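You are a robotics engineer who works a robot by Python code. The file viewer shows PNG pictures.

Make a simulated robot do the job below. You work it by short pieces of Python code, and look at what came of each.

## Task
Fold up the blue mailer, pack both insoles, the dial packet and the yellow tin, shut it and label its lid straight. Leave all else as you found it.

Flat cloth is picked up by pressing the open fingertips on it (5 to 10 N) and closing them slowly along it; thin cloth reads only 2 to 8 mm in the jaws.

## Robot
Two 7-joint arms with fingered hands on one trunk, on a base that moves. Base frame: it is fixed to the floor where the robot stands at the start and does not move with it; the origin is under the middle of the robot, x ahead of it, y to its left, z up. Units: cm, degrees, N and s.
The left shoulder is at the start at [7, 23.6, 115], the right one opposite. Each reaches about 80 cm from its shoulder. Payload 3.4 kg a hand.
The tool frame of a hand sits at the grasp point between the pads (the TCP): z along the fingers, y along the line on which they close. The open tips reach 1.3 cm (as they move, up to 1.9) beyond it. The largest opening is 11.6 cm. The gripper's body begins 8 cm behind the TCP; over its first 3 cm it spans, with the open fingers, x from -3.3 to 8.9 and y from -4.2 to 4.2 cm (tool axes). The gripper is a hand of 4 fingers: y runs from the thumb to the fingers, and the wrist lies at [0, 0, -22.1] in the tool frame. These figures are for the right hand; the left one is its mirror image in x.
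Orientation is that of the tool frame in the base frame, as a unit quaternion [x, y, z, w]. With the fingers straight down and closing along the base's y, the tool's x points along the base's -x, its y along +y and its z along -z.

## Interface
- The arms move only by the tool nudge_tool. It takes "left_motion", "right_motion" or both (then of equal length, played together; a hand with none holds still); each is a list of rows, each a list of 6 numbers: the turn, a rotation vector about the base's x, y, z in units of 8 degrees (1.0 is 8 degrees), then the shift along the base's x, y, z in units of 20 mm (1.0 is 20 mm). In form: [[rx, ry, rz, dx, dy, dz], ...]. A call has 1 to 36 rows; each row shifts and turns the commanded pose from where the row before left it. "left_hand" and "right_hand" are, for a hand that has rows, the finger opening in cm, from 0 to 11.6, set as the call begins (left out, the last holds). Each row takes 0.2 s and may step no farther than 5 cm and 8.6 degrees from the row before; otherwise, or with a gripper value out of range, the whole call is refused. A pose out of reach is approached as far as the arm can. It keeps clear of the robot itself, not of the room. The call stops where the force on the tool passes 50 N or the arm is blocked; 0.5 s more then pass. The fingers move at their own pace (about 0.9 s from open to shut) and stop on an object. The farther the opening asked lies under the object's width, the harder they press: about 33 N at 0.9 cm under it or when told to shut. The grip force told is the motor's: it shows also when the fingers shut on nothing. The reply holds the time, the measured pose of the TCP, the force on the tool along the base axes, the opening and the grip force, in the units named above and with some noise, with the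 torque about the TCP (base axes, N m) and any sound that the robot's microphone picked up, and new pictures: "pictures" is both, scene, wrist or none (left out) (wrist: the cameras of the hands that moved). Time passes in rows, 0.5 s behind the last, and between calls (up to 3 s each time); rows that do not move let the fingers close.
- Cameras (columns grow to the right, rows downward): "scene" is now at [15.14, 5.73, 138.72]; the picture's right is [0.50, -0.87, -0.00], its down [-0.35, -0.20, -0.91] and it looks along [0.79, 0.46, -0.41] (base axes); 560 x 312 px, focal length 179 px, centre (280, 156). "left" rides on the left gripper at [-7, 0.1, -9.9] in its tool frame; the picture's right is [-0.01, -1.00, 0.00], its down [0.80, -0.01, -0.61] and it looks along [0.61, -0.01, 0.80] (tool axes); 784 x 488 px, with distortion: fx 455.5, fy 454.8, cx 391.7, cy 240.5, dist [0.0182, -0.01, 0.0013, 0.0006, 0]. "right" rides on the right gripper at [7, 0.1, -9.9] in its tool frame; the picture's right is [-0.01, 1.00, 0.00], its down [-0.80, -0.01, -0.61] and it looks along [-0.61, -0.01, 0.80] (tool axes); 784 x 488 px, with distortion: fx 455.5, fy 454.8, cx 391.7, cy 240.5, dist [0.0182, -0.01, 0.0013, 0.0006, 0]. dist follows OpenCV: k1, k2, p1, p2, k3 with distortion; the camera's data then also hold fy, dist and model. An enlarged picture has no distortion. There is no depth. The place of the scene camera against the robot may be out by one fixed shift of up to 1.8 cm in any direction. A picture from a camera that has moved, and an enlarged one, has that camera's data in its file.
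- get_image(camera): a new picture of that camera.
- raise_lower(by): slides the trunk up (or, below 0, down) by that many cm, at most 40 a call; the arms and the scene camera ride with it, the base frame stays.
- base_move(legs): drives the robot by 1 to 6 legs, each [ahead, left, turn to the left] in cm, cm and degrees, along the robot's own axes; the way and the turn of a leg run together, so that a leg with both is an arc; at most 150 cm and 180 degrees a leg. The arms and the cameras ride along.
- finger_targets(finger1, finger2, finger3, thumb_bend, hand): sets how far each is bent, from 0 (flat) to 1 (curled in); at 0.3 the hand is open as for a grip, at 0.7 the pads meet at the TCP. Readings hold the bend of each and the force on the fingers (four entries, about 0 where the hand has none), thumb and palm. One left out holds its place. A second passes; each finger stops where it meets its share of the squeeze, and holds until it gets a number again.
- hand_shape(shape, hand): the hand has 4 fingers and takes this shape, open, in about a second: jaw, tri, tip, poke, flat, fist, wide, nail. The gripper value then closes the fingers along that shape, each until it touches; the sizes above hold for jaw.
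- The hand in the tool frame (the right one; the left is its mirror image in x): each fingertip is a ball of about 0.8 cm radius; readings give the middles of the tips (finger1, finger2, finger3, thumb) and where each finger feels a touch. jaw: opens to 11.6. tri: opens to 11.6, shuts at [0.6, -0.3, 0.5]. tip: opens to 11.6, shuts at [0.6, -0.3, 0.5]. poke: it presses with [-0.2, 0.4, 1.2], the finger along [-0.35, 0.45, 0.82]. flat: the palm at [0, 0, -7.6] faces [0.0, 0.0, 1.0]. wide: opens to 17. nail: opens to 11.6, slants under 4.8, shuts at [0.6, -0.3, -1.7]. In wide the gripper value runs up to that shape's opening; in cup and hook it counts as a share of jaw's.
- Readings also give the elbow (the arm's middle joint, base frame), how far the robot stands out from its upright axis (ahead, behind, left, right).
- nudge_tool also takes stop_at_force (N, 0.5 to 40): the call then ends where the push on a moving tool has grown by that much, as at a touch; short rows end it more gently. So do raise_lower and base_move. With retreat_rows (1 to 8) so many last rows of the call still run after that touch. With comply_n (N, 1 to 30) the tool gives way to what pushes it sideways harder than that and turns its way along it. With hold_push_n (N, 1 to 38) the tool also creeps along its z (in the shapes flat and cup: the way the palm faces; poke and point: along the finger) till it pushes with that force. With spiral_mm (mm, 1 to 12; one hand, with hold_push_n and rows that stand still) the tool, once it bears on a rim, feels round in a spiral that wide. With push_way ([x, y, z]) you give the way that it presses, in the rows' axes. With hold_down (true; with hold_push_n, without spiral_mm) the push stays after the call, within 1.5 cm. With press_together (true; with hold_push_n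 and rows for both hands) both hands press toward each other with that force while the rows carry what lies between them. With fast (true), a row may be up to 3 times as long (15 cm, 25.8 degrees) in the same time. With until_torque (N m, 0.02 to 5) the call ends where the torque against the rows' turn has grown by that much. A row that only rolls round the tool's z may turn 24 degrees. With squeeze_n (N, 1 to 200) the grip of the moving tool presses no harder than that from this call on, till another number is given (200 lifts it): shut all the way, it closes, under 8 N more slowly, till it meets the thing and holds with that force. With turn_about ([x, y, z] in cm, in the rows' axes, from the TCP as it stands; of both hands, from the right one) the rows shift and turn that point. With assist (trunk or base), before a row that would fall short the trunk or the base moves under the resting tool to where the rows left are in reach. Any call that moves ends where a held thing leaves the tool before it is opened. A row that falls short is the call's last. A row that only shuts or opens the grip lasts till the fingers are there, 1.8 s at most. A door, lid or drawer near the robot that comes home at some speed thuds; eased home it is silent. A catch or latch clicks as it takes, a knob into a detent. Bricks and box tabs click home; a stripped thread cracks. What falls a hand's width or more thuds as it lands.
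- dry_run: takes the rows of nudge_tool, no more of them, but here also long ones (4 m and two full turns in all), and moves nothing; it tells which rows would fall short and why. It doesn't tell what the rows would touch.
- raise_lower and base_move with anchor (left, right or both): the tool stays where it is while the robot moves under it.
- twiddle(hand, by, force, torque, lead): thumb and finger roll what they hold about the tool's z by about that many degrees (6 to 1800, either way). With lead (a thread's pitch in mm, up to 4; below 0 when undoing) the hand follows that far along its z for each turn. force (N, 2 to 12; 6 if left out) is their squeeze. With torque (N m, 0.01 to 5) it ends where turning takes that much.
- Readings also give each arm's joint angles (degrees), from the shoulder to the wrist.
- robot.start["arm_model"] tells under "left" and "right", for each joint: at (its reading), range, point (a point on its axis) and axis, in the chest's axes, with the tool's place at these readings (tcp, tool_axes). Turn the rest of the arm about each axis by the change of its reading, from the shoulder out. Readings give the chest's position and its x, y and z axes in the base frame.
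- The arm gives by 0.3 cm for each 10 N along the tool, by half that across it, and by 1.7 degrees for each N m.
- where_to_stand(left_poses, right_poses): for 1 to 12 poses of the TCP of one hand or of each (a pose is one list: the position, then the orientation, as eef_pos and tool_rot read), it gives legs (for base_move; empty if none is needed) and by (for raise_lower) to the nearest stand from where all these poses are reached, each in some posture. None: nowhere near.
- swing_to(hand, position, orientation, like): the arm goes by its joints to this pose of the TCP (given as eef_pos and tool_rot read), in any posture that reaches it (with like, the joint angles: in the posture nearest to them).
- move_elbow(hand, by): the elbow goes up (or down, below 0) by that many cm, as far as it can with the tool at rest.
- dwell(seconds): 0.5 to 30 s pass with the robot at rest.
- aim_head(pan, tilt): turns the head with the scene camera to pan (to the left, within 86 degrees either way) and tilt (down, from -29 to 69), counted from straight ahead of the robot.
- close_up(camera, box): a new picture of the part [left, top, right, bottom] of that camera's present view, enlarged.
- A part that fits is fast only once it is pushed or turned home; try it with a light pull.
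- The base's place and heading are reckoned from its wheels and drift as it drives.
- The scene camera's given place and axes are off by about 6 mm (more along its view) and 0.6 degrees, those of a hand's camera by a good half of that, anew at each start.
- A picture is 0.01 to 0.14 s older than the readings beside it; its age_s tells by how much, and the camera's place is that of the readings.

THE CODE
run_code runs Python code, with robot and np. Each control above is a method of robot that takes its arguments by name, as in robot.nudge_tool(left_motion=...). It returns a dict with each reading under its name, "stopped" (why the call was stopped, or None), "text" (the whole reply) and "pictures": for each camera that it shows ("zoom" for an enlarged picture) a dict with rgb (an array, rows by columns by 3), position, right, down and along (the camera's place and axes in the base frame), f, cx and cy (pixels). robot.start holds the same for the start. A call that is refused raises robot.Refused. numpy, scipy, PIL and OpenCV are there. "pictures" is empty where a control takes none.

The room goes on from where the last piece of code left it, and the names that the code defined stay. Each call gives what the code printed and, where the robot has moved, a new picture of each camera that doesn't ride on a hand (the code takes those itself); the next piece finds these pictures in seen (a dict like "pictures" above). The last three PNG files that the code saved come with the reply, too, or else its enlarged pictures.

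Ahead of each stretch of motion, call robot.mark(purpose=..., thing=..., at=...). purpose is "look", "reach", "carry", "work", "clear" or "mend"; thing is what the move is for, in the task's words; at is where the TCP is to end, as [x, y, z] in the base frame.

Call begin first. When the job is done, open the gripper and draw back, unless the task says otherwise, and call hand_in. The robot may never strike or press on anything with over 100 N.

Request:
begin()

```text
The code runs in /workdir/runs/start0.
clock: 0.0
left_eef_pos: [32.83, 38.47, 106.1]
left_tool_rot: [0.0, 1.0, -0.001, -0.001]
left_force: [-1.1, -0.1, -0.5]
left_wrist_torque: [-0.03, -0.03, -0.04]
left_finger_gap: 11.59
left_grasp_force: 0.0
left_shape: jaw
left_bend: [0.3, 0.3, 0.3, 0.3]
left_finger forces: [0.0, 0.1, 0.0, 0.0, 0.0, 0.1]
left_fingertips: [[-1.86, 6.64, 0.54], [1.88, 6.55, 0.48], [1.92, -6.64, 0.44], [-1.97, -6.57, 0.6]]
left_joint angles: [-32.2, 85.8, 60.5, 123.6, 103.4, -115.3, 123.4]
left_elbow: [8.6, 51.1, 114.85]
right_eef_pos: [41.56, -32.35, 104.16]
right_tool_rot: [0.001, 1.0, 0.0, 0.0]
right_force: [1.1, 0.1, -0.1]
right_wrist_torque: [-0.01, 0.0, -0.01]
right_finger_gap: 11.6
right_grasp_force: 0.0
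right_shape: jaw
right_bend: [0.3, 0.3, 0.3, 0.3]
right_finger forces: [0.1, 0.1, 0.0, 0.0, 0.0, 0.0]
right_fingertips: [[1.94, 6.6, 0.51], [-1.87, 6.55, 0.54], [-1.86, -6.57, 0.5], [1.92, -6.58, 0.51]]
right_joint angles: [-28.9, 113.8, 40.1, 111.8, 112.4, -90.3, -54.4]
right_elbow: [15.18, -47.73, 125.08]
trunk travel left (down, up): [-65.7, 28.3]
robot x, y, heading: [-0.27, -0.02, 0.3]
stands out: [46.5, 26.3, 57.5, 55.3]
chest position: [0.24, 0.07, 114.94]
chest axes: [[1.0, 0.0, -0.0017], [0.0, 1.0, -0.0002], [0.0017, 0.0002, 1.0]]
head pan, tilt: [29.9, 23.8]
at 0 s; pictures: scene
```

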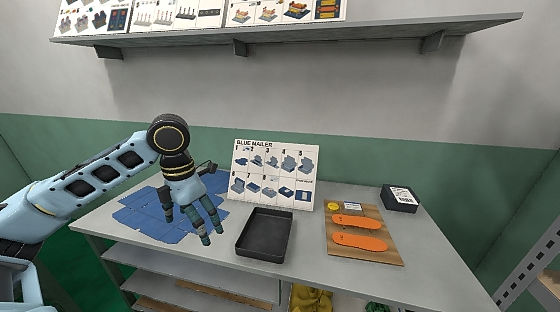

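```python
from PIL import Image
import json
print(robot.start.keys())
p=robot.start['pictures']['scene']
print({k:v for k,v in p.items() if k!='rgb'})
print(robot.start['arm_model'])
r=robot.close_up(camera='scene',box=[222,132,326,216])
print(r['text'])
Image.fromarray(r['pictures']['zoom']['rgb']).save('a.png')
r=robot.close_up(camera='scene',box=[100,150,240,256])
Image.fromarray(r['pictures']['zoom']['rgb']).save('b.png')
r=robot.close_up(camera='scene',box=[310,170,430,275])
Image.fromarray(r['pictures']['zoom']['rgb']).save('c.png')
```

```text
dict_keys(['stopped', 'text', 'clock', 'left_eef_pos', 'left_tool_rot', 'left_force', 'left_wrist_torque', 'left_finger_gap', 'left_grasp_force', 'left_shape', 'left_bend', 'left_finger forces', 'left_fingertips', 'left_joint angles', 'left_elbow', 'right_eef_pos', 'right_tool_rot', 'right_force', 'right_wrist_torque', 'right_finger_gap', 'right_grasp_force', 'right_shape', 'right_bend', 'right_finger forces', 'right_fingertips', 'right_joint angles', 'right_elbow', 'trunk travel left (down, up)', 'robot x, y, heading', 'stands out', 'chest position', 'chest axes', 'head pan, tilt', 'pictures', 'arm_model'])
{'position': array([ 15.14,   5.73, 138.72]), 'right': array([ 4.985e-01, -8.669e-01, -7.000e-04]), 'down': array([-0.352 , -0.2017, -0.914 ]), 'along': array([ 0.7922,  0.4559, -0.4057]), 'f': 179.1, 'cx': 280.0, 'cy': 156.0, 'age_s': 0.037}
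{'left': {'at': [-32.18, 85.75, 60.49, 123.65, 103.35, -115.3, 123.44], 'range': [[-66.0, 170.0], [-23.0, 147.0], [-147.0, 147.0], [2.0, 144.0], [-164.0, 164.0], [-115.0, 115.0], [-172.0, 172.0]], 'point': [[6.8, 16.89, 0.02], [6.8, 23.58, 0.03], [6.48, 31.77, -0.49], [8.25, 51.04, -0.33], [16.86, 48.68, 4.44], [32.4, 38.38, 13.3], [32.41, 38.38, 7.8]], 'axis': [[0.0, -1.0, -0.0002], [0.8473, 0.0001, -0.5312], [0.0393, -0.9973, 0.0625], [0.4764, -0.0363, -0.8785], [-0.753, 0.499, -0.429], [-0.5517, -0.8341, -0.0018], [-0.0025, -0.0005, 1.0]], 'slides': [False, False, False, False, False, False, False], 'tcp': [32.46, 38.39, -8.85], 'tool_axes': [[-1.0, 0.0007, -0.0025], [0.0007, 1.0, 0.0005], [0.0025, 0.0005, -1.0]]}, 'right': {'at': [-28.9, 113.76, 40.13, 111.77, 112.43, -90.28, -54.42], 'range': [[-66.0, 170.0], [-23.0, 147.0], [-147.0, 147.0], [2.0, 144.0], [-164.0, 164.0], [-115.0, 115.0], [-172.0, 172.0]], 'point': [[6.8, -16.94, 0.02], [6.8, -23.63, 0.02], [8.4, -31.14, 2.91], [14.85, -47.92, 10.09], [24.29, -44.44, 11.26], [41.09, -32.46, 11.41], [41.1, -32.46, 5.91]], 'axis': [[0.0, -1.0, -0.0002], [-0.8763, -0.0001, 0.4818], [0.1941, -0.9153, 0.3529], [-0.2277, 0.3079, 0.9238], [0.8141, 0.5807, 0.0071], [0.5807, -0.8141, 0.0015], [0.0027, 0.0001, -1.0]], 'slides': [False, False, False, False, False, False, False], 'tcp': [41.15, -32.46, -10.73], 'tool_axes': [[-1.0, 0.0014, -0.0027], [0.0014, 1.0, 0.0001], [0.0027, 0.0001, -1.0]]}}
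3.71 times; it has an f, cx and cy of its own
at 0 s; pictures: a.png, b.png, c.png
```

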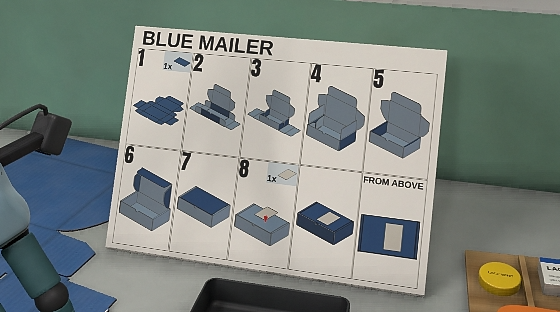

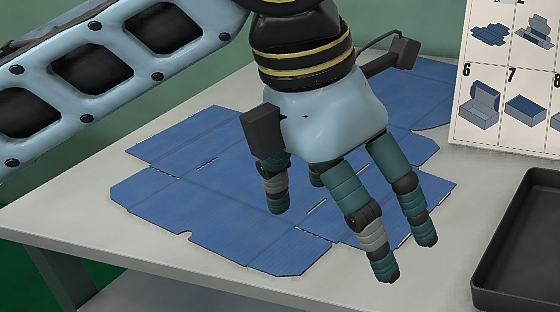

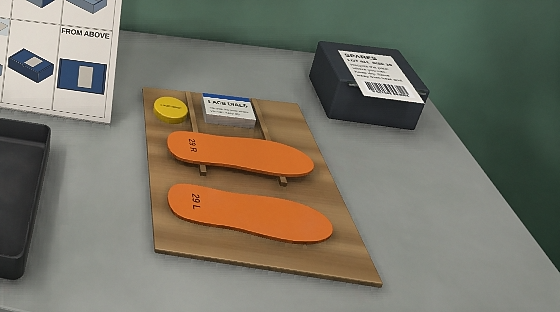

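```python
def zoom(cam,box,name=None,scale=1):
    r=robot.close_up(camera=cam,box=box)
    z=r['pictures']['zoom']
    if name:
        im=Image.fromarray(z['rgb'])
        if scale!=1: im=im.resize((int(im.width*scale),int(im.height*scale)),Image.LANCZOS)
        im.save(name)
    return z
zoom('scene',[228,142,282,174],'a.png',2)
zoom('scene',[268,144,322,176],'b.png',2)
zoom('scene',[226,170,282,202],'c.png',2)
```

```text
at 0 s; pictures: a.png, b.png, c.png
```

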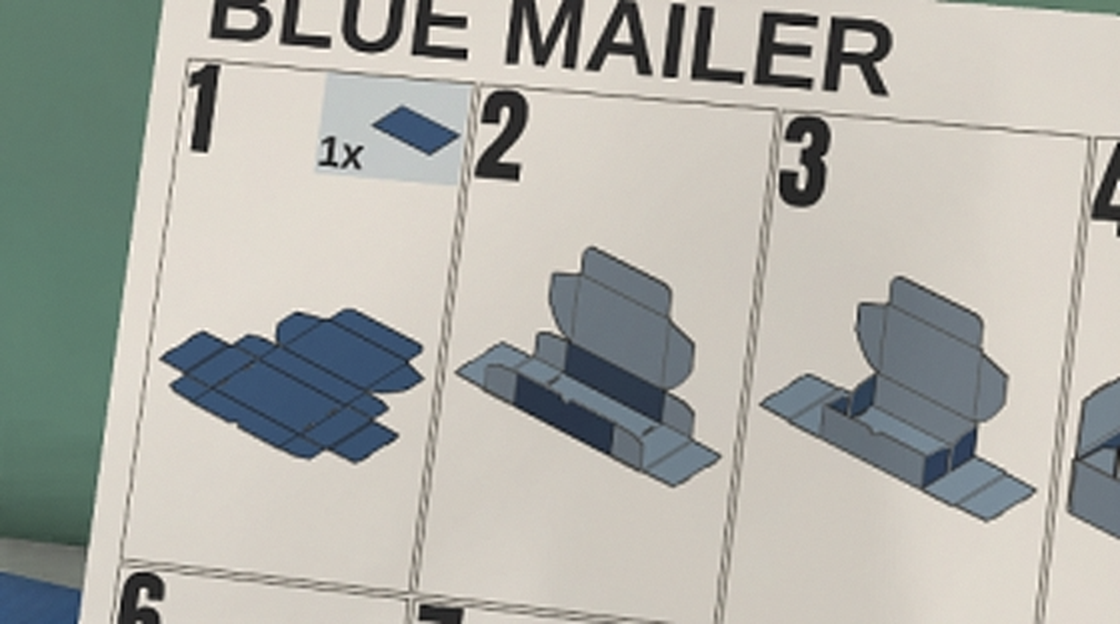

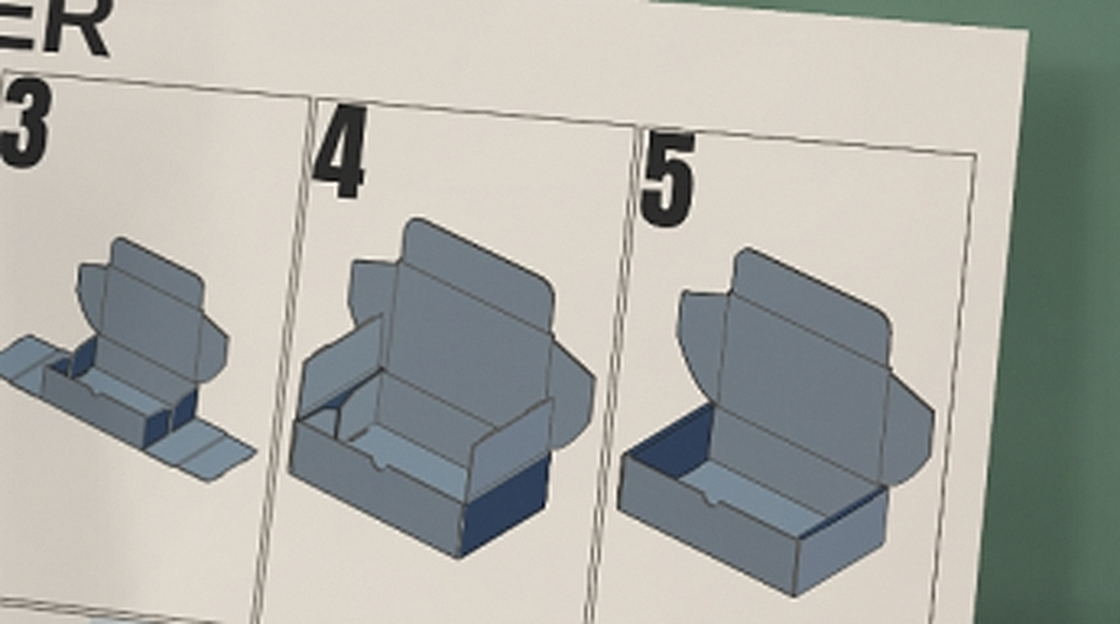

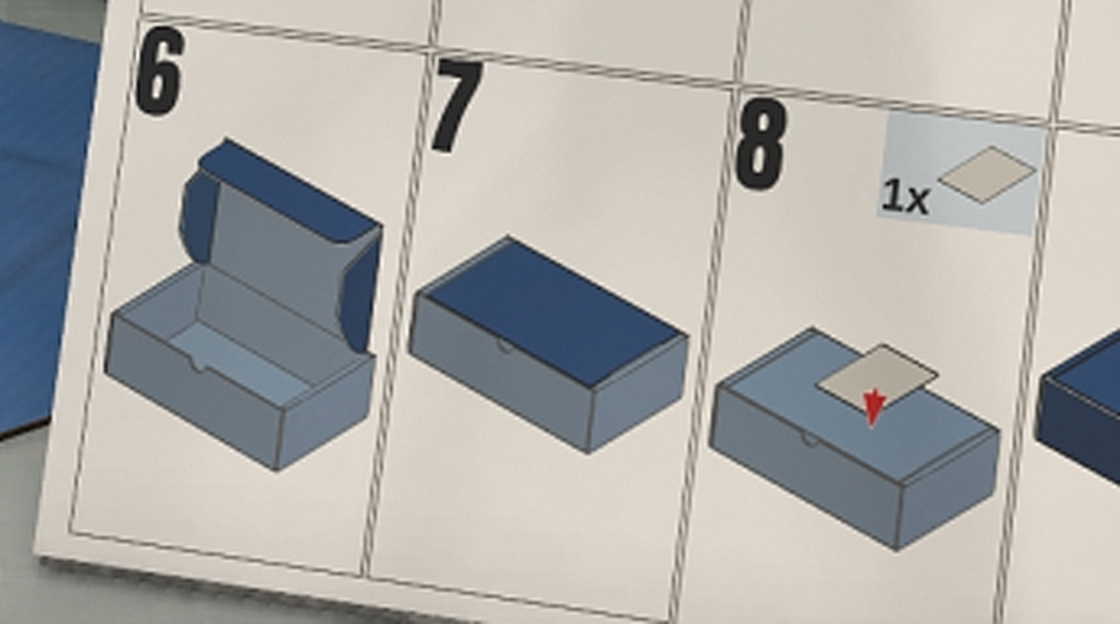

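```python
zoom('scene',[268,174,322,206],'a.png',2)
L=robot.get_image(camera='left')['pictures']['left']; Image.fromarray(L['rgb']).save('b.png')
R=robot.get_image(camera='right')['pictures']['right']; Image.fromarray(R['rgb']).save('c.png')
print({k:v for k,v in L.items() if k!='rgb'})
print({k:v for k,v in R.items() if k!='rgb'})
```

```text
{'position': array([ 39.77,  38.44, 115.78]), 'right': array([ 0.0081, -1.    , -0.0013]), 'down': array([-0.7947, -0.0073,  0.6069]), 'along': array([-0.6069, -0.004 , -0.7947]), 'f': 455.5, 'cx': 391.7, 'cy': 240.5, 'fy': 454.8, 'dist': array([ 0.0182, -0.01  ,  0.0013,  0.0006,  0.    ]), 'model': 'radial', 'age_s': 0.044}
{'position': array([ 34.63, -32.38, 114.02]), 'right': array([1.050e-02, 9.999e-01, 4.000e-04]), 'down': array([ 0.796 , -0.0086,  0.6053]), 'along': array([ 0.6053, -0.006 , -0.796 ]), 'f': 455.5, 'cx': 391.7, 'cy': 240.5, 'fy': 454.8, 'dist': array([ 0.0182, -0.01  ,  0.0013,  0.0006,  0.    ]), 'model': 'radial', 'age_s': 0.045}
at 0 s; pictures: a.png, b.png, c.png
```

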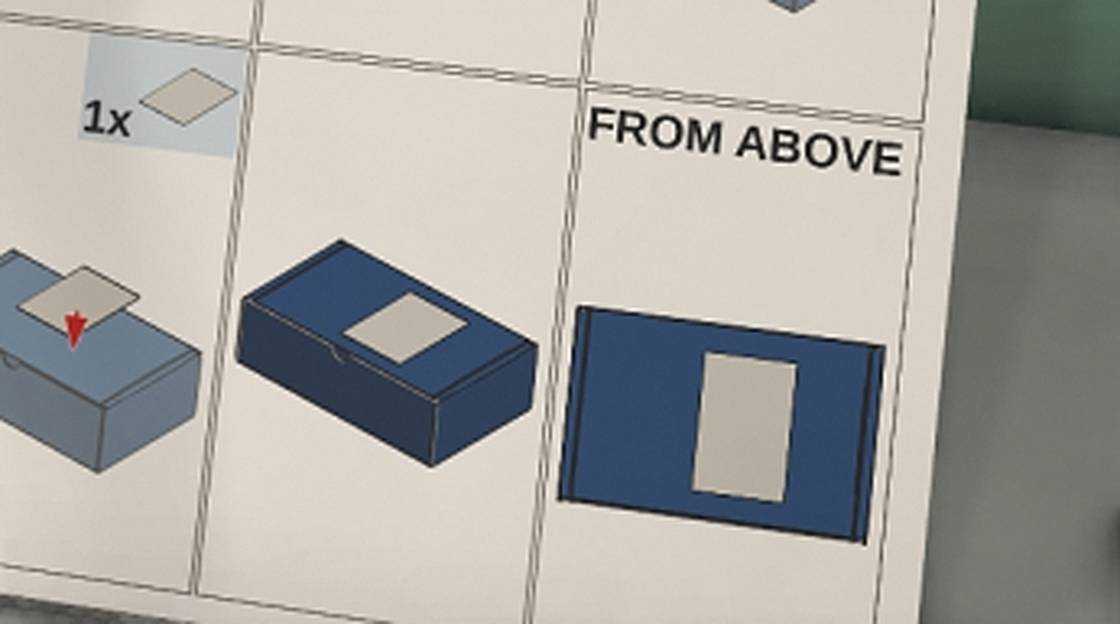

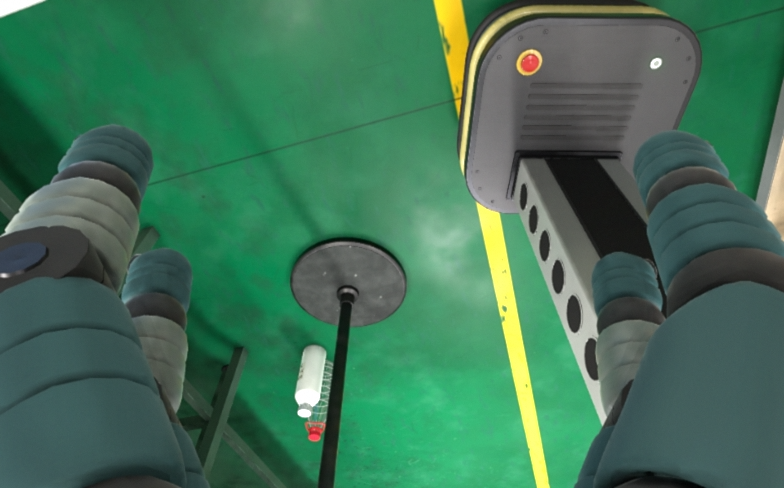

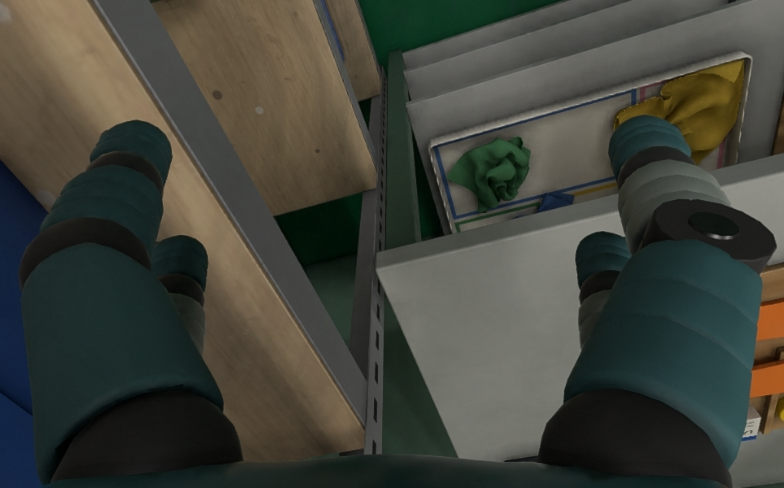

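```python
import cv2
from scipy.spatial.transform import Rotation as Rot
np.set_printoptions(precision=2,suppress=True,linewidth=160)
def ray(p,u,v):
    fy=p.get('fy',p['f'])
    if 'dist' in p and p['dist'] is not None:
        K=np.array([[p['f'],0,p['cx']],[0,fy,p['cy']],[0,0,1.]])
        x,y=cv2.undistortPoints(np.array([[[u,v]]],float),K,np.array(p['dist'],float))[0,0]
    else:
        x,y=(u-p['cx'])/p['f'],(v-p['cy'])/fy
    d=np.array(p['along'])+x*np.array(p['right'])+y*np.array(p['down'])
    return np.array(p['position'],float),d/np.linalg.norm(d)
def onz(p,u,v,z):
    o,d=ray(p,u,v); return o+d*(z-o[2])/d[2]
def onplane(p,u,v,p0,n):
    o,d=ray(p,u,v); return o+d*np.dot(np.array(p0)-o,n)/np.dot(d,n)
def tri(*obs):
    A=np.zeros((3,3));b=np.zeros(3);rs=[]
    for p,u,v in obs:
        o,d=ray(p,u,v);M=np.eye(3)-np.outer(d,d);A+=M;b+=M@o;rs.append((o,M))
    X=np.linalg.solve(A,b)
    return X,[round(float(np.linalg.norm(M@(X-o))),2) for o,M in rs]
def proj(p,X):
    X=np.atleast_2d(np.array(X,float))-np.array(p['position'])
    z=X@np.array(p['along']);x=X@np.array(p['right'])/z;y=X@np.array(p['down'])/z
    if 'dist' in p and p['dist'] is not None:
        k1,k2,p1,p2,k3=p['dist'];r2=x*x+y*y;f=1+k1*r2+k2*r2*r2+k3*r2**3
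        x,y=x*f+2*p1*x*y+p2*(r2+2*x*x),y*f+p1*(r2+2*y*y)+2*p2*x*y
    return np.stack([p['cx']+p['f']*x,p['cy']+p.get('fy',p['f'])*y],1)
S0=robot.start['pictures']['scene']; R0=R; L0=L
zr=zoom('right',[660,250,784,450],'a.png')
zs=zoom('scene',[322,192,392,256],'b.png',2)
zl=zoom('scene',[372,176,428,220],'c.png',2)
print(zr['rgb'].shape,zs['rgb'].shape,{k:v for k,v in zr.items() if k!='rgb'})
```

```text
(488, 784, 3) (312, 560, 3) {'position': array([ 34.63, -32.38, 114.02]), 'right': array([0.01, 1.  , 0.  ]), 'down': array([ 0.8 , -0.01,  0.61]), 'along': array([ 0.61, -0.01, -0.8 ]), 'f': 1119.7, 'cx': -190.9, 'cy': -22.3, 'age_s': 0.045}
at 0 s; pictures: a.png, b.png, c.png
```

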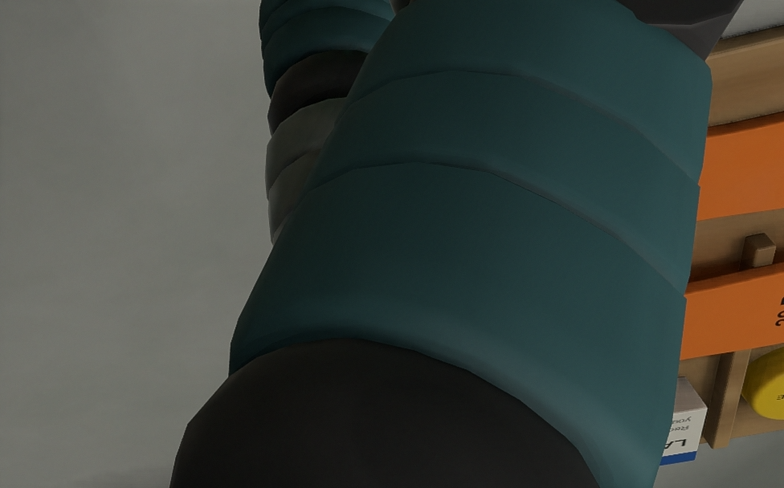

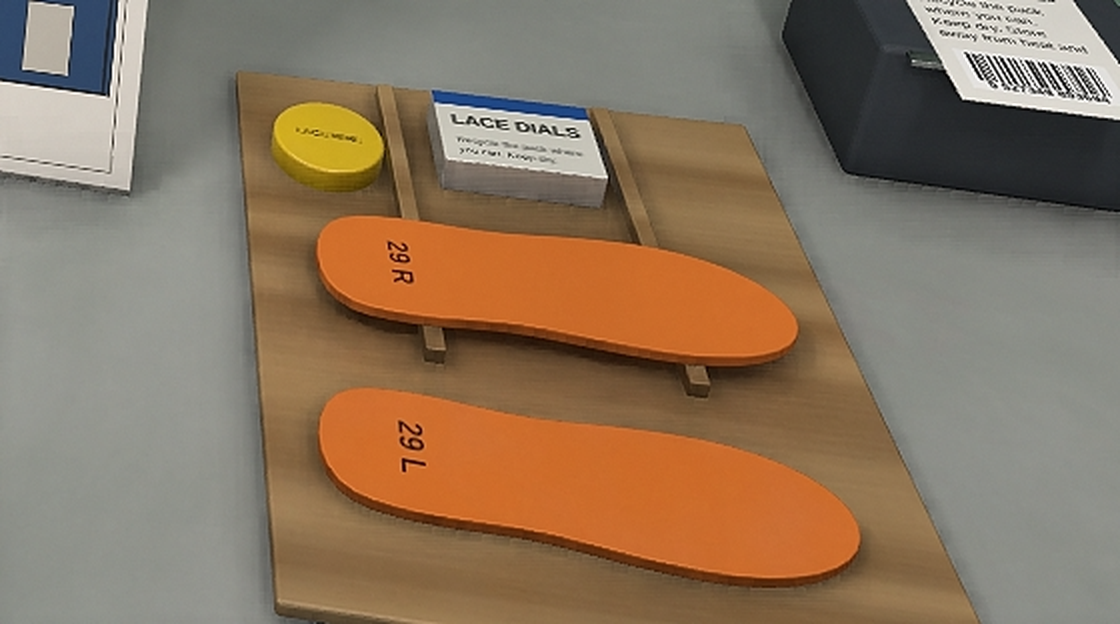

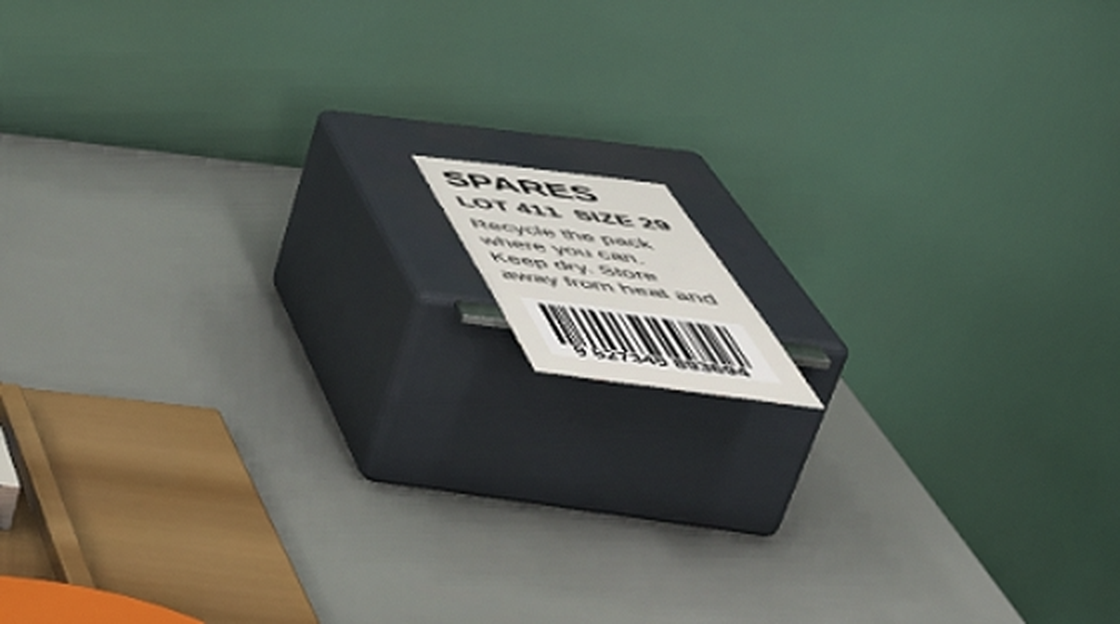

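```python
# rail near end (top), rail far end, packet far-left top corner, packet near-left top corner
for n,a,b in [('rail near',(757,238),(435/2,347/2)),('rail far',(718,447),(385/2,86/2)),('pack far-left',(696,459),(432/2,91/2)),('pack near-left',(707,406),(444/2,160/2))]:
    print(n,tri((zr,*a),(zs,*b)))
for z in (76,78,80,82):
    print(z,'corner R cam',onz(R0,377,266,z),onz(R0,784,180,z),'scene',onz(S0,69,225,z),onz(S0,350,302,z))
```

```text
rail near (array([76.17, 10.58, 80.97]), [0.77, 0.77])
rail far (array([92.86, 16.56, 81.29]), [0.52, 0.52])
pack far-left (array([91.97, 14.2 , 82.49]), [0.53, 0.53])
pack near-left (array([87.17, 12.61, 82.34]), [0.52, 0.52])
76 corner R cam [ 67.04 -34.31  76.  ] [56.7   4.44 76.  ] scene [ 20.88 121.68  76.  ] [53.29  3.15 76.  ]
78 corner R cam [ 65.33 -34.21  78.  ] [55.54  2.5  78.  ] scene [ 20.7  117.99  78.  ] [52.07  3.23 78.  ]
80 corner R cam [ 63.63 -34.11  80.  ] [54.38  0.57 80.  ] scene [ 20.52 114.29  80.  ] [50.85  3.31 80.  ]
82 corner R cam [ 61.92 -34.01  82.  ] [53.22 -1.37 82.  ] scene [ 20.33 110.59  82.  ] [49.64  3.4  82.  ]
at 0 s; pictures: none, as the robot has not moved
```

```python
for n,u,v in [('stand',348,282),('stand edge R',406,283),('stand edge top',348,238),('bottle',312,380),('bench leg',240,348),('bench leg2',150,230),('base FL',470,205),('base BL',468,20),('base BR',700,20)]:
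    print(n,onz(L0,u,v,0),onz(L0,u,v,25))
for n,u,v in [('notch',146,232),('front ear L',112,218),('front ear R',176,244),('side L',116,201),('side R',230,212),('card L',228,198),('card R',313,212),('tray FL',235,252),('tray FR',283,264),('tray BL',254,211),('board FL',328,255),('board FR',404,266),('board BL',325,199),('board BR',376,205),('bench BR',415,190)]:
    print(n,onz(S0,u,v,80))
robot.mark(purpose='look',thing='way to the blue mailer',at=[32.8,38.5,106.1])
r=robot.aim_head(pan=70,tilt=48)
print(r['text'])
S1=r['pictures']['scene']
Image.fromarray(S1['rgb']).resize((1120,624),Image.LANCZOS).save('a.png')
```

```text
stand [-66.75  52.73   0.  ] [-43.75  49.64  25.  ]
stand edge R [-67.04  32.78   0.  ] [-43.98  34.01  25.  ]
stand edge top [-47.77  51.79   0.  ] [-28.87  48.9   25.  ]
bottle [-122.1    70.45    0.  ] [-87.14  63.54  25.  ]
bench leg [-101.84   96.46    0.  ] [-71.27  83.94  25.  ]
bench leg2 [-45.13 113.66   0.  ] [-26.8   97.42  25.  ]
base FL [-34.94  14.36   0.  ] [-18.8   19.56  25.  ]
base BL [16.25 20.64  0.  ] [21.33 24.49 25.  ]
base BR [ 16.55 -33.06   0.  ] [ 21.56 -17.62  25.  ]
notch [35.12 81.18 80.  ]
front ear L [ 31.64 103.34  80.  ]
front ear R [37.8  64.85 80.  ]
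side L [ 38.02 116.66  80.  ]
side R [61.26 59.66 80.  ]
card L [68.66 68.28 80.  ]
card R [80.85 25.52 80.  ]
tray FL [46.5  42.82 80.  ]
tray FR [51.24 25.35 80.  ]
tray BL [67.48 50.21 80.  ]
board FL [62.27 12.95 80.  ]
board FR [ 71.04 -10.55  80.  ]
board BL [93.36 23.54 80.  ]
board BR [101.33   0.01  80.  ]
bench BR [126.67 -18.16  80.  ]
clock: 1.5
left_eef_pos: [32.82, 38.48, 106.1]
left_tool_rot: [0.0, 1.0, -0.001, -0.001]
left_force: [-0.3, 0.3, -0.3]
left_wrist_torque: [0.03, -0.01, 0.02]
left_finger_gap: 11.59
left_grasp_force: 0.1
left_shape: jaw
left_bend: [0.3, 0.3, 0.3, 0.3]
left_finger forces: [0.0, 0.1, 0.1, 0.1, 0.0, 0.0]
left_fingertips: [[-1.86, 6.64, 0.54], [1.88, 6.55, 0.48], [1.92, -6.64, 0.44], [-1.97, -6.57, 0.6]]
left_joint angles: [-32.2, 85.8, 60.5, 123.6, 103.4, -115.3, 123.4]
left_elbow: [8.3, 51.23, 114.6]
right_eef_pos: [41.56, -32.35, 104.18]
right_tool_rot: [0.001, 1.0, 0.0, -0.001]
right_force: [-0.4, 0.2, 0.5]
right_wrist_torque: [-0.02, -0.01, -0.01]
right_finger_gap: 11.6
right_grasp_force: 0.1
right_shape: jaw
right_bend: [0.3, 0.3, 0.3, 0.3]
right_finger forces: [0.0, 0.0, 0.1, 0.0, 0.0, 0.0]
right_fingertips: [[1.94, 6.6, 0.51], [-1.87, 6.55, 0.54], [-1.86, -6.57, 0.5], [1.92, -6.58, 0.51]]
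right_joint angles: [-28.9, 113.8, 40.1, 111.7, 112.5, -90.3, -54.4]
right_elbow: [15.18, -47.73, 125.08]
trunk travel left (down, up): [-65.7, 28.3]
robot x, y, heading: [-0.27, -0.02, 0.3]
stands out: [46.5, 26.3, 57.5, 55.3]
chest position: [0.24, 0.07, 114.94]
chest axes: [[1.0, 0.0, -0.0017], [0.0, 1.0, -0.0003], [0.0017, 0.0003, 1.0]]
head pan, tilt: [70.0, 47.9]
at 1 s; pictures: scene, a.png
```

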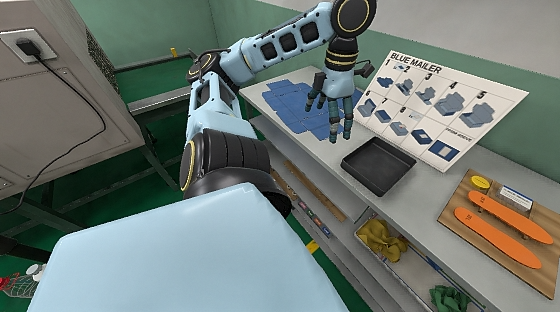

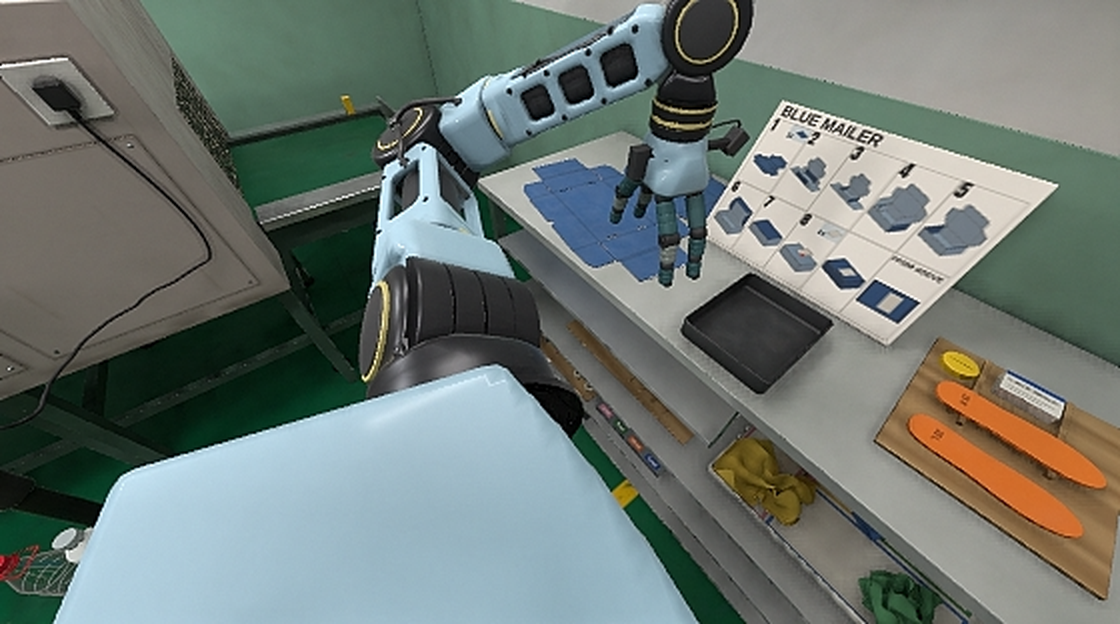

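```python
TH=np.radians(16.2)
def toB(X):
    X=np.array(X,float);c,s=np.cos(TH),np.sin(TH)
    return np.array([c*X[0]+s*X[1],-s*X[0]+c*X[1],X[2]])
print('foot',toB(onz(S1,356/2,380/2,0)),'Lcam foot',toB(onz(L0,150,230,0)))
for z in (60,70,80,90):
    print(z,'housing low corner',toB(onz(S1,290/2,285/2,z)),'low edge left',toB(onz(S1,0,400/2,z)),'conveyor near',toB(onz(S1,262/2,208/2,z)),toB(onz(S1,380/2,175/2,z)))
print('bench FL',toB(onz(S1,478/2,180/2,80)),'BL',toB(onz(S1,620/2,131/2,80)),'front',toB(onz(S1,975/2,615/2,80)))
z1=zoom('scene',[250,66,380,150],'a.png',2)
z2=zoom('scene',[60,0,220,200],'b.png',2)
```

```text
foot [-12.38 124.19   0.  ] Lcam foot [-11.63 121.73   0.  ]
60 housing low corner [ -8.84 117.02  60.  ] low edge left [-69.46 114.29  60.  ] conveyor near [ -9.72 169.93  60.  ] [ 34.55 169.26  60.  ]
70 housing low corner [ -6.22 102.11  70.  ] low edge left [-58.67  99.74  70.  ] conveyor near [ -6.98 147.89  70.  ] [ 31.33 147.31  70.  ]
80 housing low corner [-3.6  87.19 80.  ] low edge left [-47.89  85.19  80.  ] conveyor near [ -4.24 125.85  80.  ] [ 28.11 125.36  80.  ]
90 housing low corner [-0.97 72.27 90.  ] low edge left [-37.11  70.64  90.  ] conveyor near [ -1.5  103.81  90.  ] [ 24.89 103.41  90.  ]
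bench FL [ 51.27 104.42  80.  ] BL [111.37 106.12  80.  ] front [ 50.29 -20.65  80.  ]
at 1 s; pictures: a.png, b.png
```

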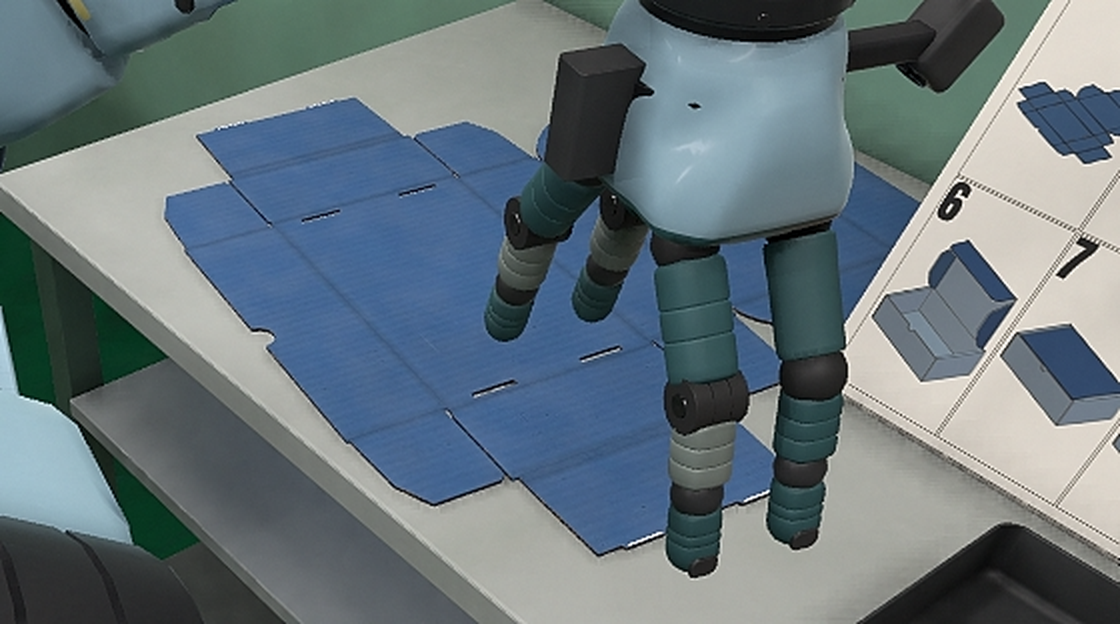

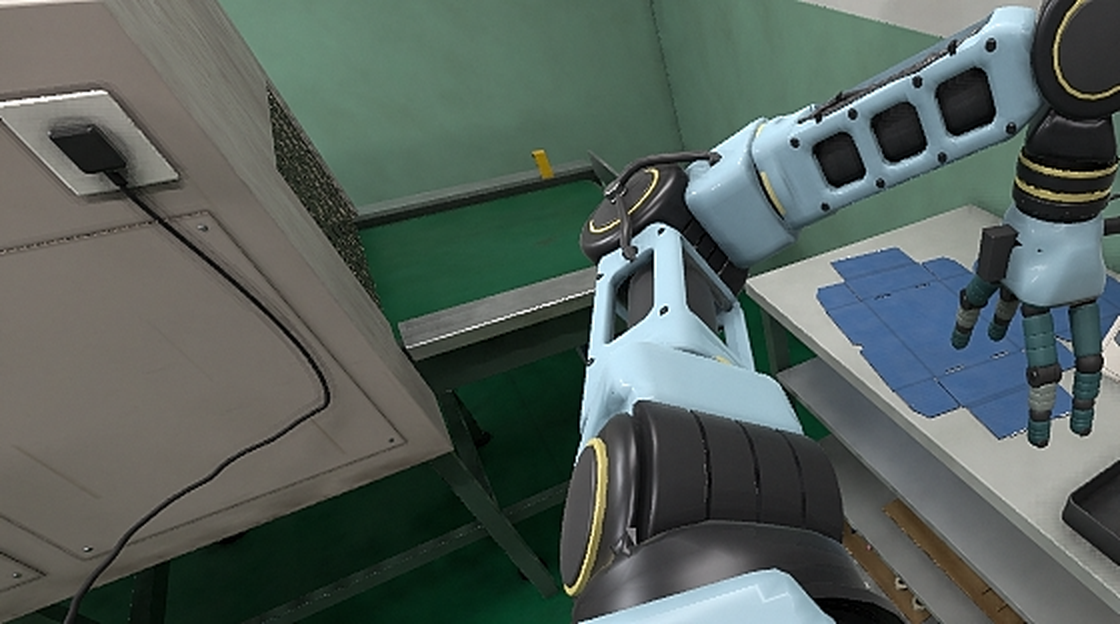

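```python
pts={'inL front':(197,134),'inL back':(356,98),'sideL mid front':(231,182),'sideL mid back':(410,137),'base FL':(272,226),'base BL':(457,177),'earFL a':(167,196),'earFL b':(164,214),'front top L':(186,250),'notch a':(249,328),'notch b':(267,349),'front top R':(350,444),'earFR b':(398,487),'earFR a':(436,504),'earFR root':(503,481),'base FR':(447,410),'base BR':(655,342),'sideR mid front':(516,479),'inR front':(598,555),'slotFL a':(303,220),'slotFL b':(340,211),'slotBL a':(400,195),'slotBL b':(436,186),'slotFR a':(474,395),'slotFR b':(516,381),'slotBR a':(581,360),'slotBR b':(620,348)}
for n,(u,v) in pts.items(): print(n,toB(onz(z1,u/2,v/2,80.2)))
```

```text
inL front [ 68.64 100.7   80.2 ]
inL back [83.78 97.97 80.2 ]
sideL mid front [66.34 92.12 80.2 ]
sideL mid back [83.02 89.45 80.2 ]
base FL [65.04 84.5  80.2 ]
base BL [81.74 81.82 80.2 ]
earFL a [60.92 93.3  80.2 ]
earFL b [59.22 91.05 80.2 ]
front top L [57.71 85.52 80.2 ]
notch a [55.65 74.1  80.2 ]
notch b [55.2  71.24 80.2 ]
front top R [53.44 59.46 80.2 ]
earFR b [53.26 54.32 80.2 ]
earFR a [54.13 51.68 80.2 ]
earFR root [58.92 50.87 80.2 ]
base FR [60.81 58.49 80.2 ]
base BR [77.65 55.8  80.2 ]
sideR mid front [59.71 50.54 80.2 ]
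inR front [58.91 42.5  80.2 ]
slotFL a [67.53 83.8  80.2 ]
slotFL b [70.71 83.18 80.2 ]
slotBL a [76.13 82.31 80.2 ]
slotBL b [79.4  81.71 80.2 ]
slotFR a [63.34 58.68 80.2 ]
slotFR b [66.68 58.18 80.2 ]
slotBR a [71.95 57.32 80.2 ]
slotBR b [75.15 56.74 80.2 ]
at 1 s; pictures: none, as the robot has not moved
```

```python
robot.mark(purpose='reach',thing='blue mailer',at=[26,123,106])
r=robot.base_move(legs=[[4.6,80.0,6.8]])
print(r['stopped'],r['robot x, y, heading'],r['stands out'])
r=robot.aim_head(pan=0,tilt=56)
print(r['text'])
S2=r['pictures']['scene']
print({k:v for k,v in S2.items() if k!='rgb'})
z3=zoom('scene',[170,70,390,230],'a.png',2)
```

```text
None [-0.13, 80.75, 6.8] [46.5, 26.3, 57.4, 55.4]
clock: 7.9
left_eef_pos: [27.76, 122.49, 106.02]
left_tool_rot: [-0.06, 0.998, -0.001, -0.001]
left_force: [-0.2, 0.2, 0.1]
left_wrist_torque: [0.03, -0.01, 0.0]
left_finger_gap: 11.59
left_grasp_force: 0.0
left_shape: jaw
left_bend: [0.3, 0.3, 0.3, 0.3]
left_finger forces: [0.1, 0.1, 0.0, 0.1, 0.0, 0.0]
left_fingertips: [[-1.86, 6.64, 0.54], [1.88, 6.55, 0.48], [1.92, -6.64, 0.44], [-1.97, -6.57, 0.6]]
left_joint angles: [-32.2, 85.8, 60.5, 123.6, 103.4, -115.3, 123.4]
left_elbow: [2.16, 132.06, 114.87]
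right_eef_pos: [45.02, 53.31, 104.19]
right_tool_rot: [-0.058, 0.998, 0.0, -0.001]
right_force: [0.4, 1.0, 0.3]
right_wrist_torque: [-0.03, 0.03, -0.01]
right_finger_gap: 11.6
right_grasp_force: 0.0
right_shape: jaw
right_bend: [0.3, 0.3, 0.3, 0.3]
right_finger forces: [0.0, 0.1, 0.0, 0.0, 0.0, 0.1]
right_fingertips: [[1.94, 6.6, 0.51], [-1.87, 6.55, 0.54], [-1.86, -6.57, 0.5], [1.92, -6.58, 0.51]]
right_joint angles: [-28.9, 113.8, 40.1, 111.7, 112.5, -90.3, -54.4]
right_elbow: [20.75, 34.83, 125.05]
trunk travel left (down, up): [-65.7, 28.3]
robot x, y, heading: [-0.13, 80.75, 6.8]
stands out: [46.5, 26.3, 57.5, 55.3]
chest position: [0.06, 80.51, 115.06]
chest axes: [[0.9928, 0.1198, -0.0017], [-0.1198, 0.9928, -0.0002], [0.0017, 0.0004, 1.0]]
head pan, tilt: [-0.1, 56.1]
{'position': array([ 13.43,  82.2 , 132.98]), 'right': array([ 0.12, -0.99,  0.  ]), 'down': array([-0.82, -0.1 , -0.56]), 'along': array([ 0.55,  0.07, -0.83]), 'f': 179.1, 'cx': 280.0, 'cy': 156.0, 'age_s': 0.049}
at 8 s; pictures: scene, a.png
```

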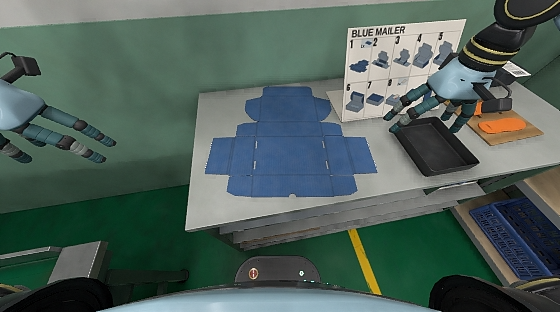

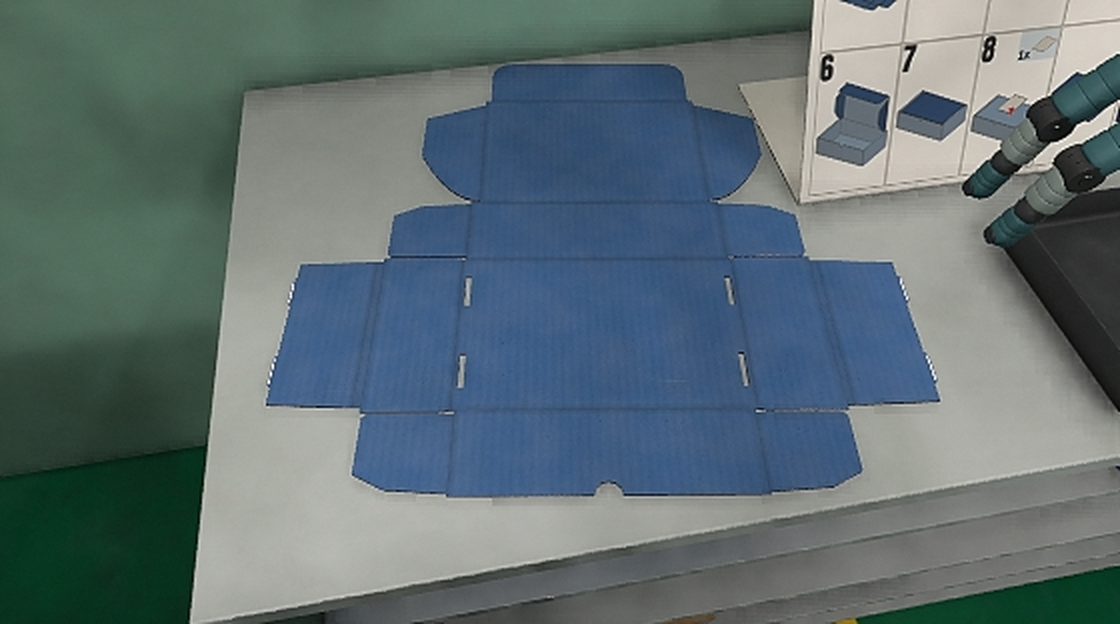

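```python
z4=zoom('scene',[198,152,290,204],'a.png',2)
z5=zoom('scene',[290,152,382,204],'b.png',2)
z6=zoom('scene',[232,80,346,144],'c.png',2)
```

```text
at 8 s; pictures: a.png, b.png, c.png
```

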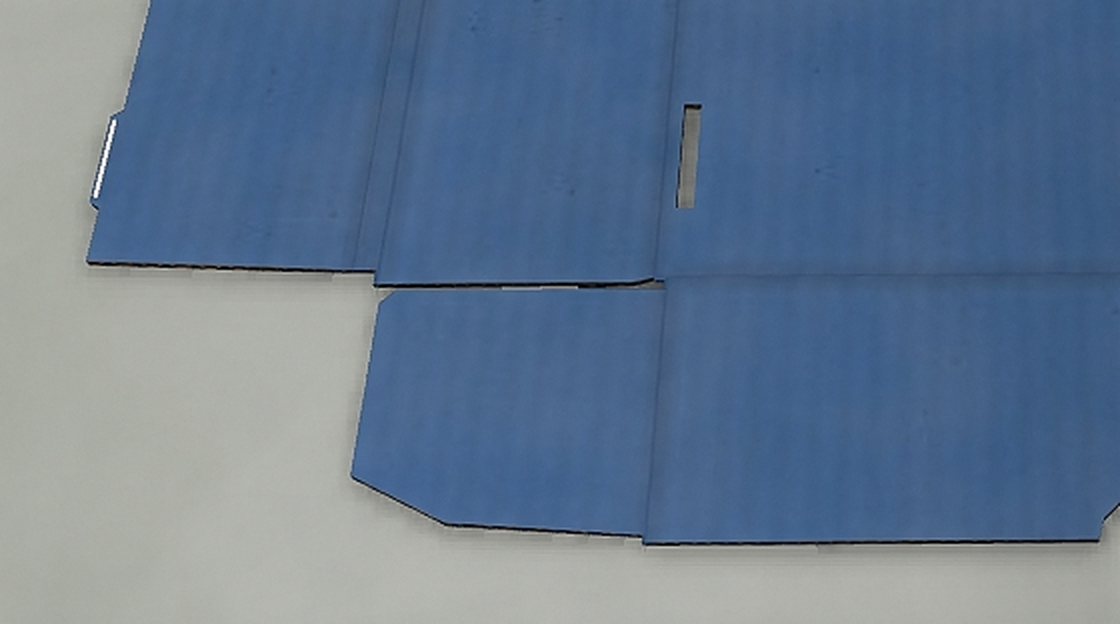

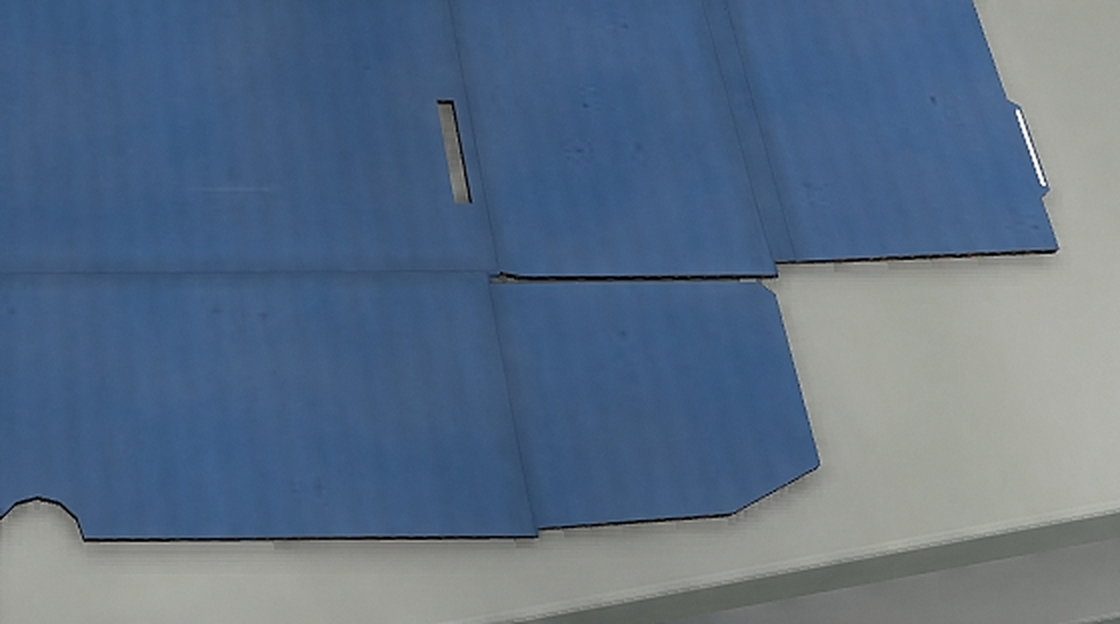

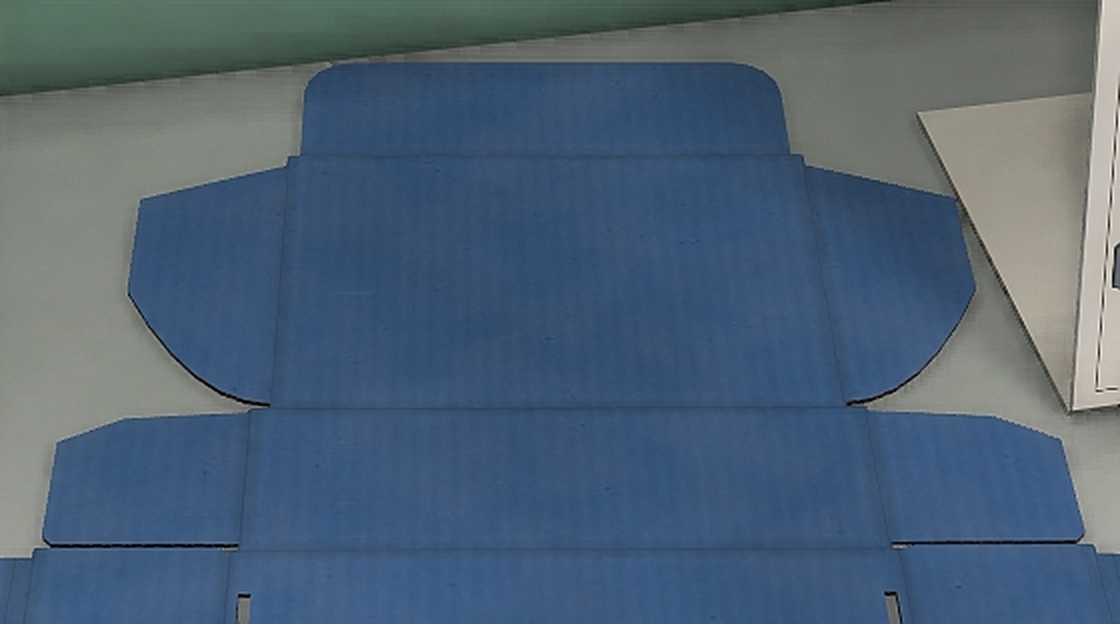

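```python
from PIL import ImageDraw
def Rq(q): return Rot.from_quat(q).as_matrix()
def tipsW(r,h):
    return np.array(r[h+'_eef_pos'])+np.array(r[h+'_fingertips'])@Rq(r[h+'_tool_rot']).T
ST=r
def overlay(p,pts,name,scale=2,rad=0.8,lines=None):
    im=Image.fromarray(p['rgb']).resize((p['rgb'].shape[1]*scale,p['rgb'].shape[0]*scale),Image.LANCZOS);d=ImageDraw.Draw(im)
    for X in pts:
        u,v=proj(p,X)[0]*scale; rr=max(2,rad*p['f']/np.dot(np.array(X)-p['position'],p['along'])*scale)
        d.ellipse([u-rr,v-rr,u+rr,v+rr],outline=(255,0,0))
    for ln in (lines or []):
        uv=proj(p,np.array(ln))*scale
        d.line([tuple(x) for x in uv],fill=(255,255,0),width=1)
    im.save(name)
zL=zoom('scene',[10,118,124,182]); overlay(zL,tipsW(ST,'left'),'a.png')
zR=zoom('scene',[376,88,490,152]); overlay(zR,tipsW(ST,'right'),'b.png')
print(tipsW(ST,'left'),tipsW(ST,'right'))
# rectified view, frame turned by 7.1 deg
def rect(p,C,ang,z,xr,yr,ppc,name,grid=5):
    c,s=np.cos(ang),np.sin(ang)
    xs=np.arange(xr[1],xr[0],-1/ppc);ys=np.arange(yr[1],yr[0],-1/ppc)
    Xb,Yb=np.meshgrid(xs,ys,indexing='ij')
    W=np.stack([C[0]+c*Xb-s*Yb,C[1]+s*Xb+c*Yb,np.full_like(Xb,z)],-1).reshape(-1,3)
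    uv=proj(p,W).reshape(len(xs),len(ys),2).astype(np.float32)
    out=cv2.remap(p['rgb'],uv[...,0]-0.5,uv[...,1]-0.5,cv2.INTER_CUBIC)
    im=Image.fromarray(out);d=ImageDraw.Draw(im)
    if grid:
        for x in np.arange(np.ceil(xr[0]/grid)*grid,xr[1],grid):
            for y in np.arange(np.ceil(yr[0]/grid)*grid,yr[1],grid):
                u,v=(yr[1]-y)*ppc,(xr[1]-x)*ppc; d.line([u-3,v,u+3,v],fill=(255,255,0));d.line([u,v-3,u,v+3],fill=(255,255,0))
            d.text((2,(xr[1]-x)*ppc-5),'%g'%x,fill=(255,0,0))
        for y in np.arange(np.ceil(yr[0]/grid)*grid,yr[1],grid): d.text(((yr[1]-y)*ppc-6,2),'%g'%y,fill=(255,0,0))
    im.save(name)
rect(z3,[48.9,87.2],np.radians(7.1),80.2,[-25,45],[-38,38],14,'c.png')
```

```text
[[ 28.81 129.3  105.46]
 [ 25.11 128.77 105.53]
 [ 26.65 115.67 105.6 ]
 [ 30.5  116.2  105.43]] [[ 42.33  59.64 103.68]
 [ 46.12  60.03 103.65]
 [ 47.63  47.   103.69]
 [ 43.87  46.55 103.68]]
at 8 s; pictures: a.png, b.png, c.png
```

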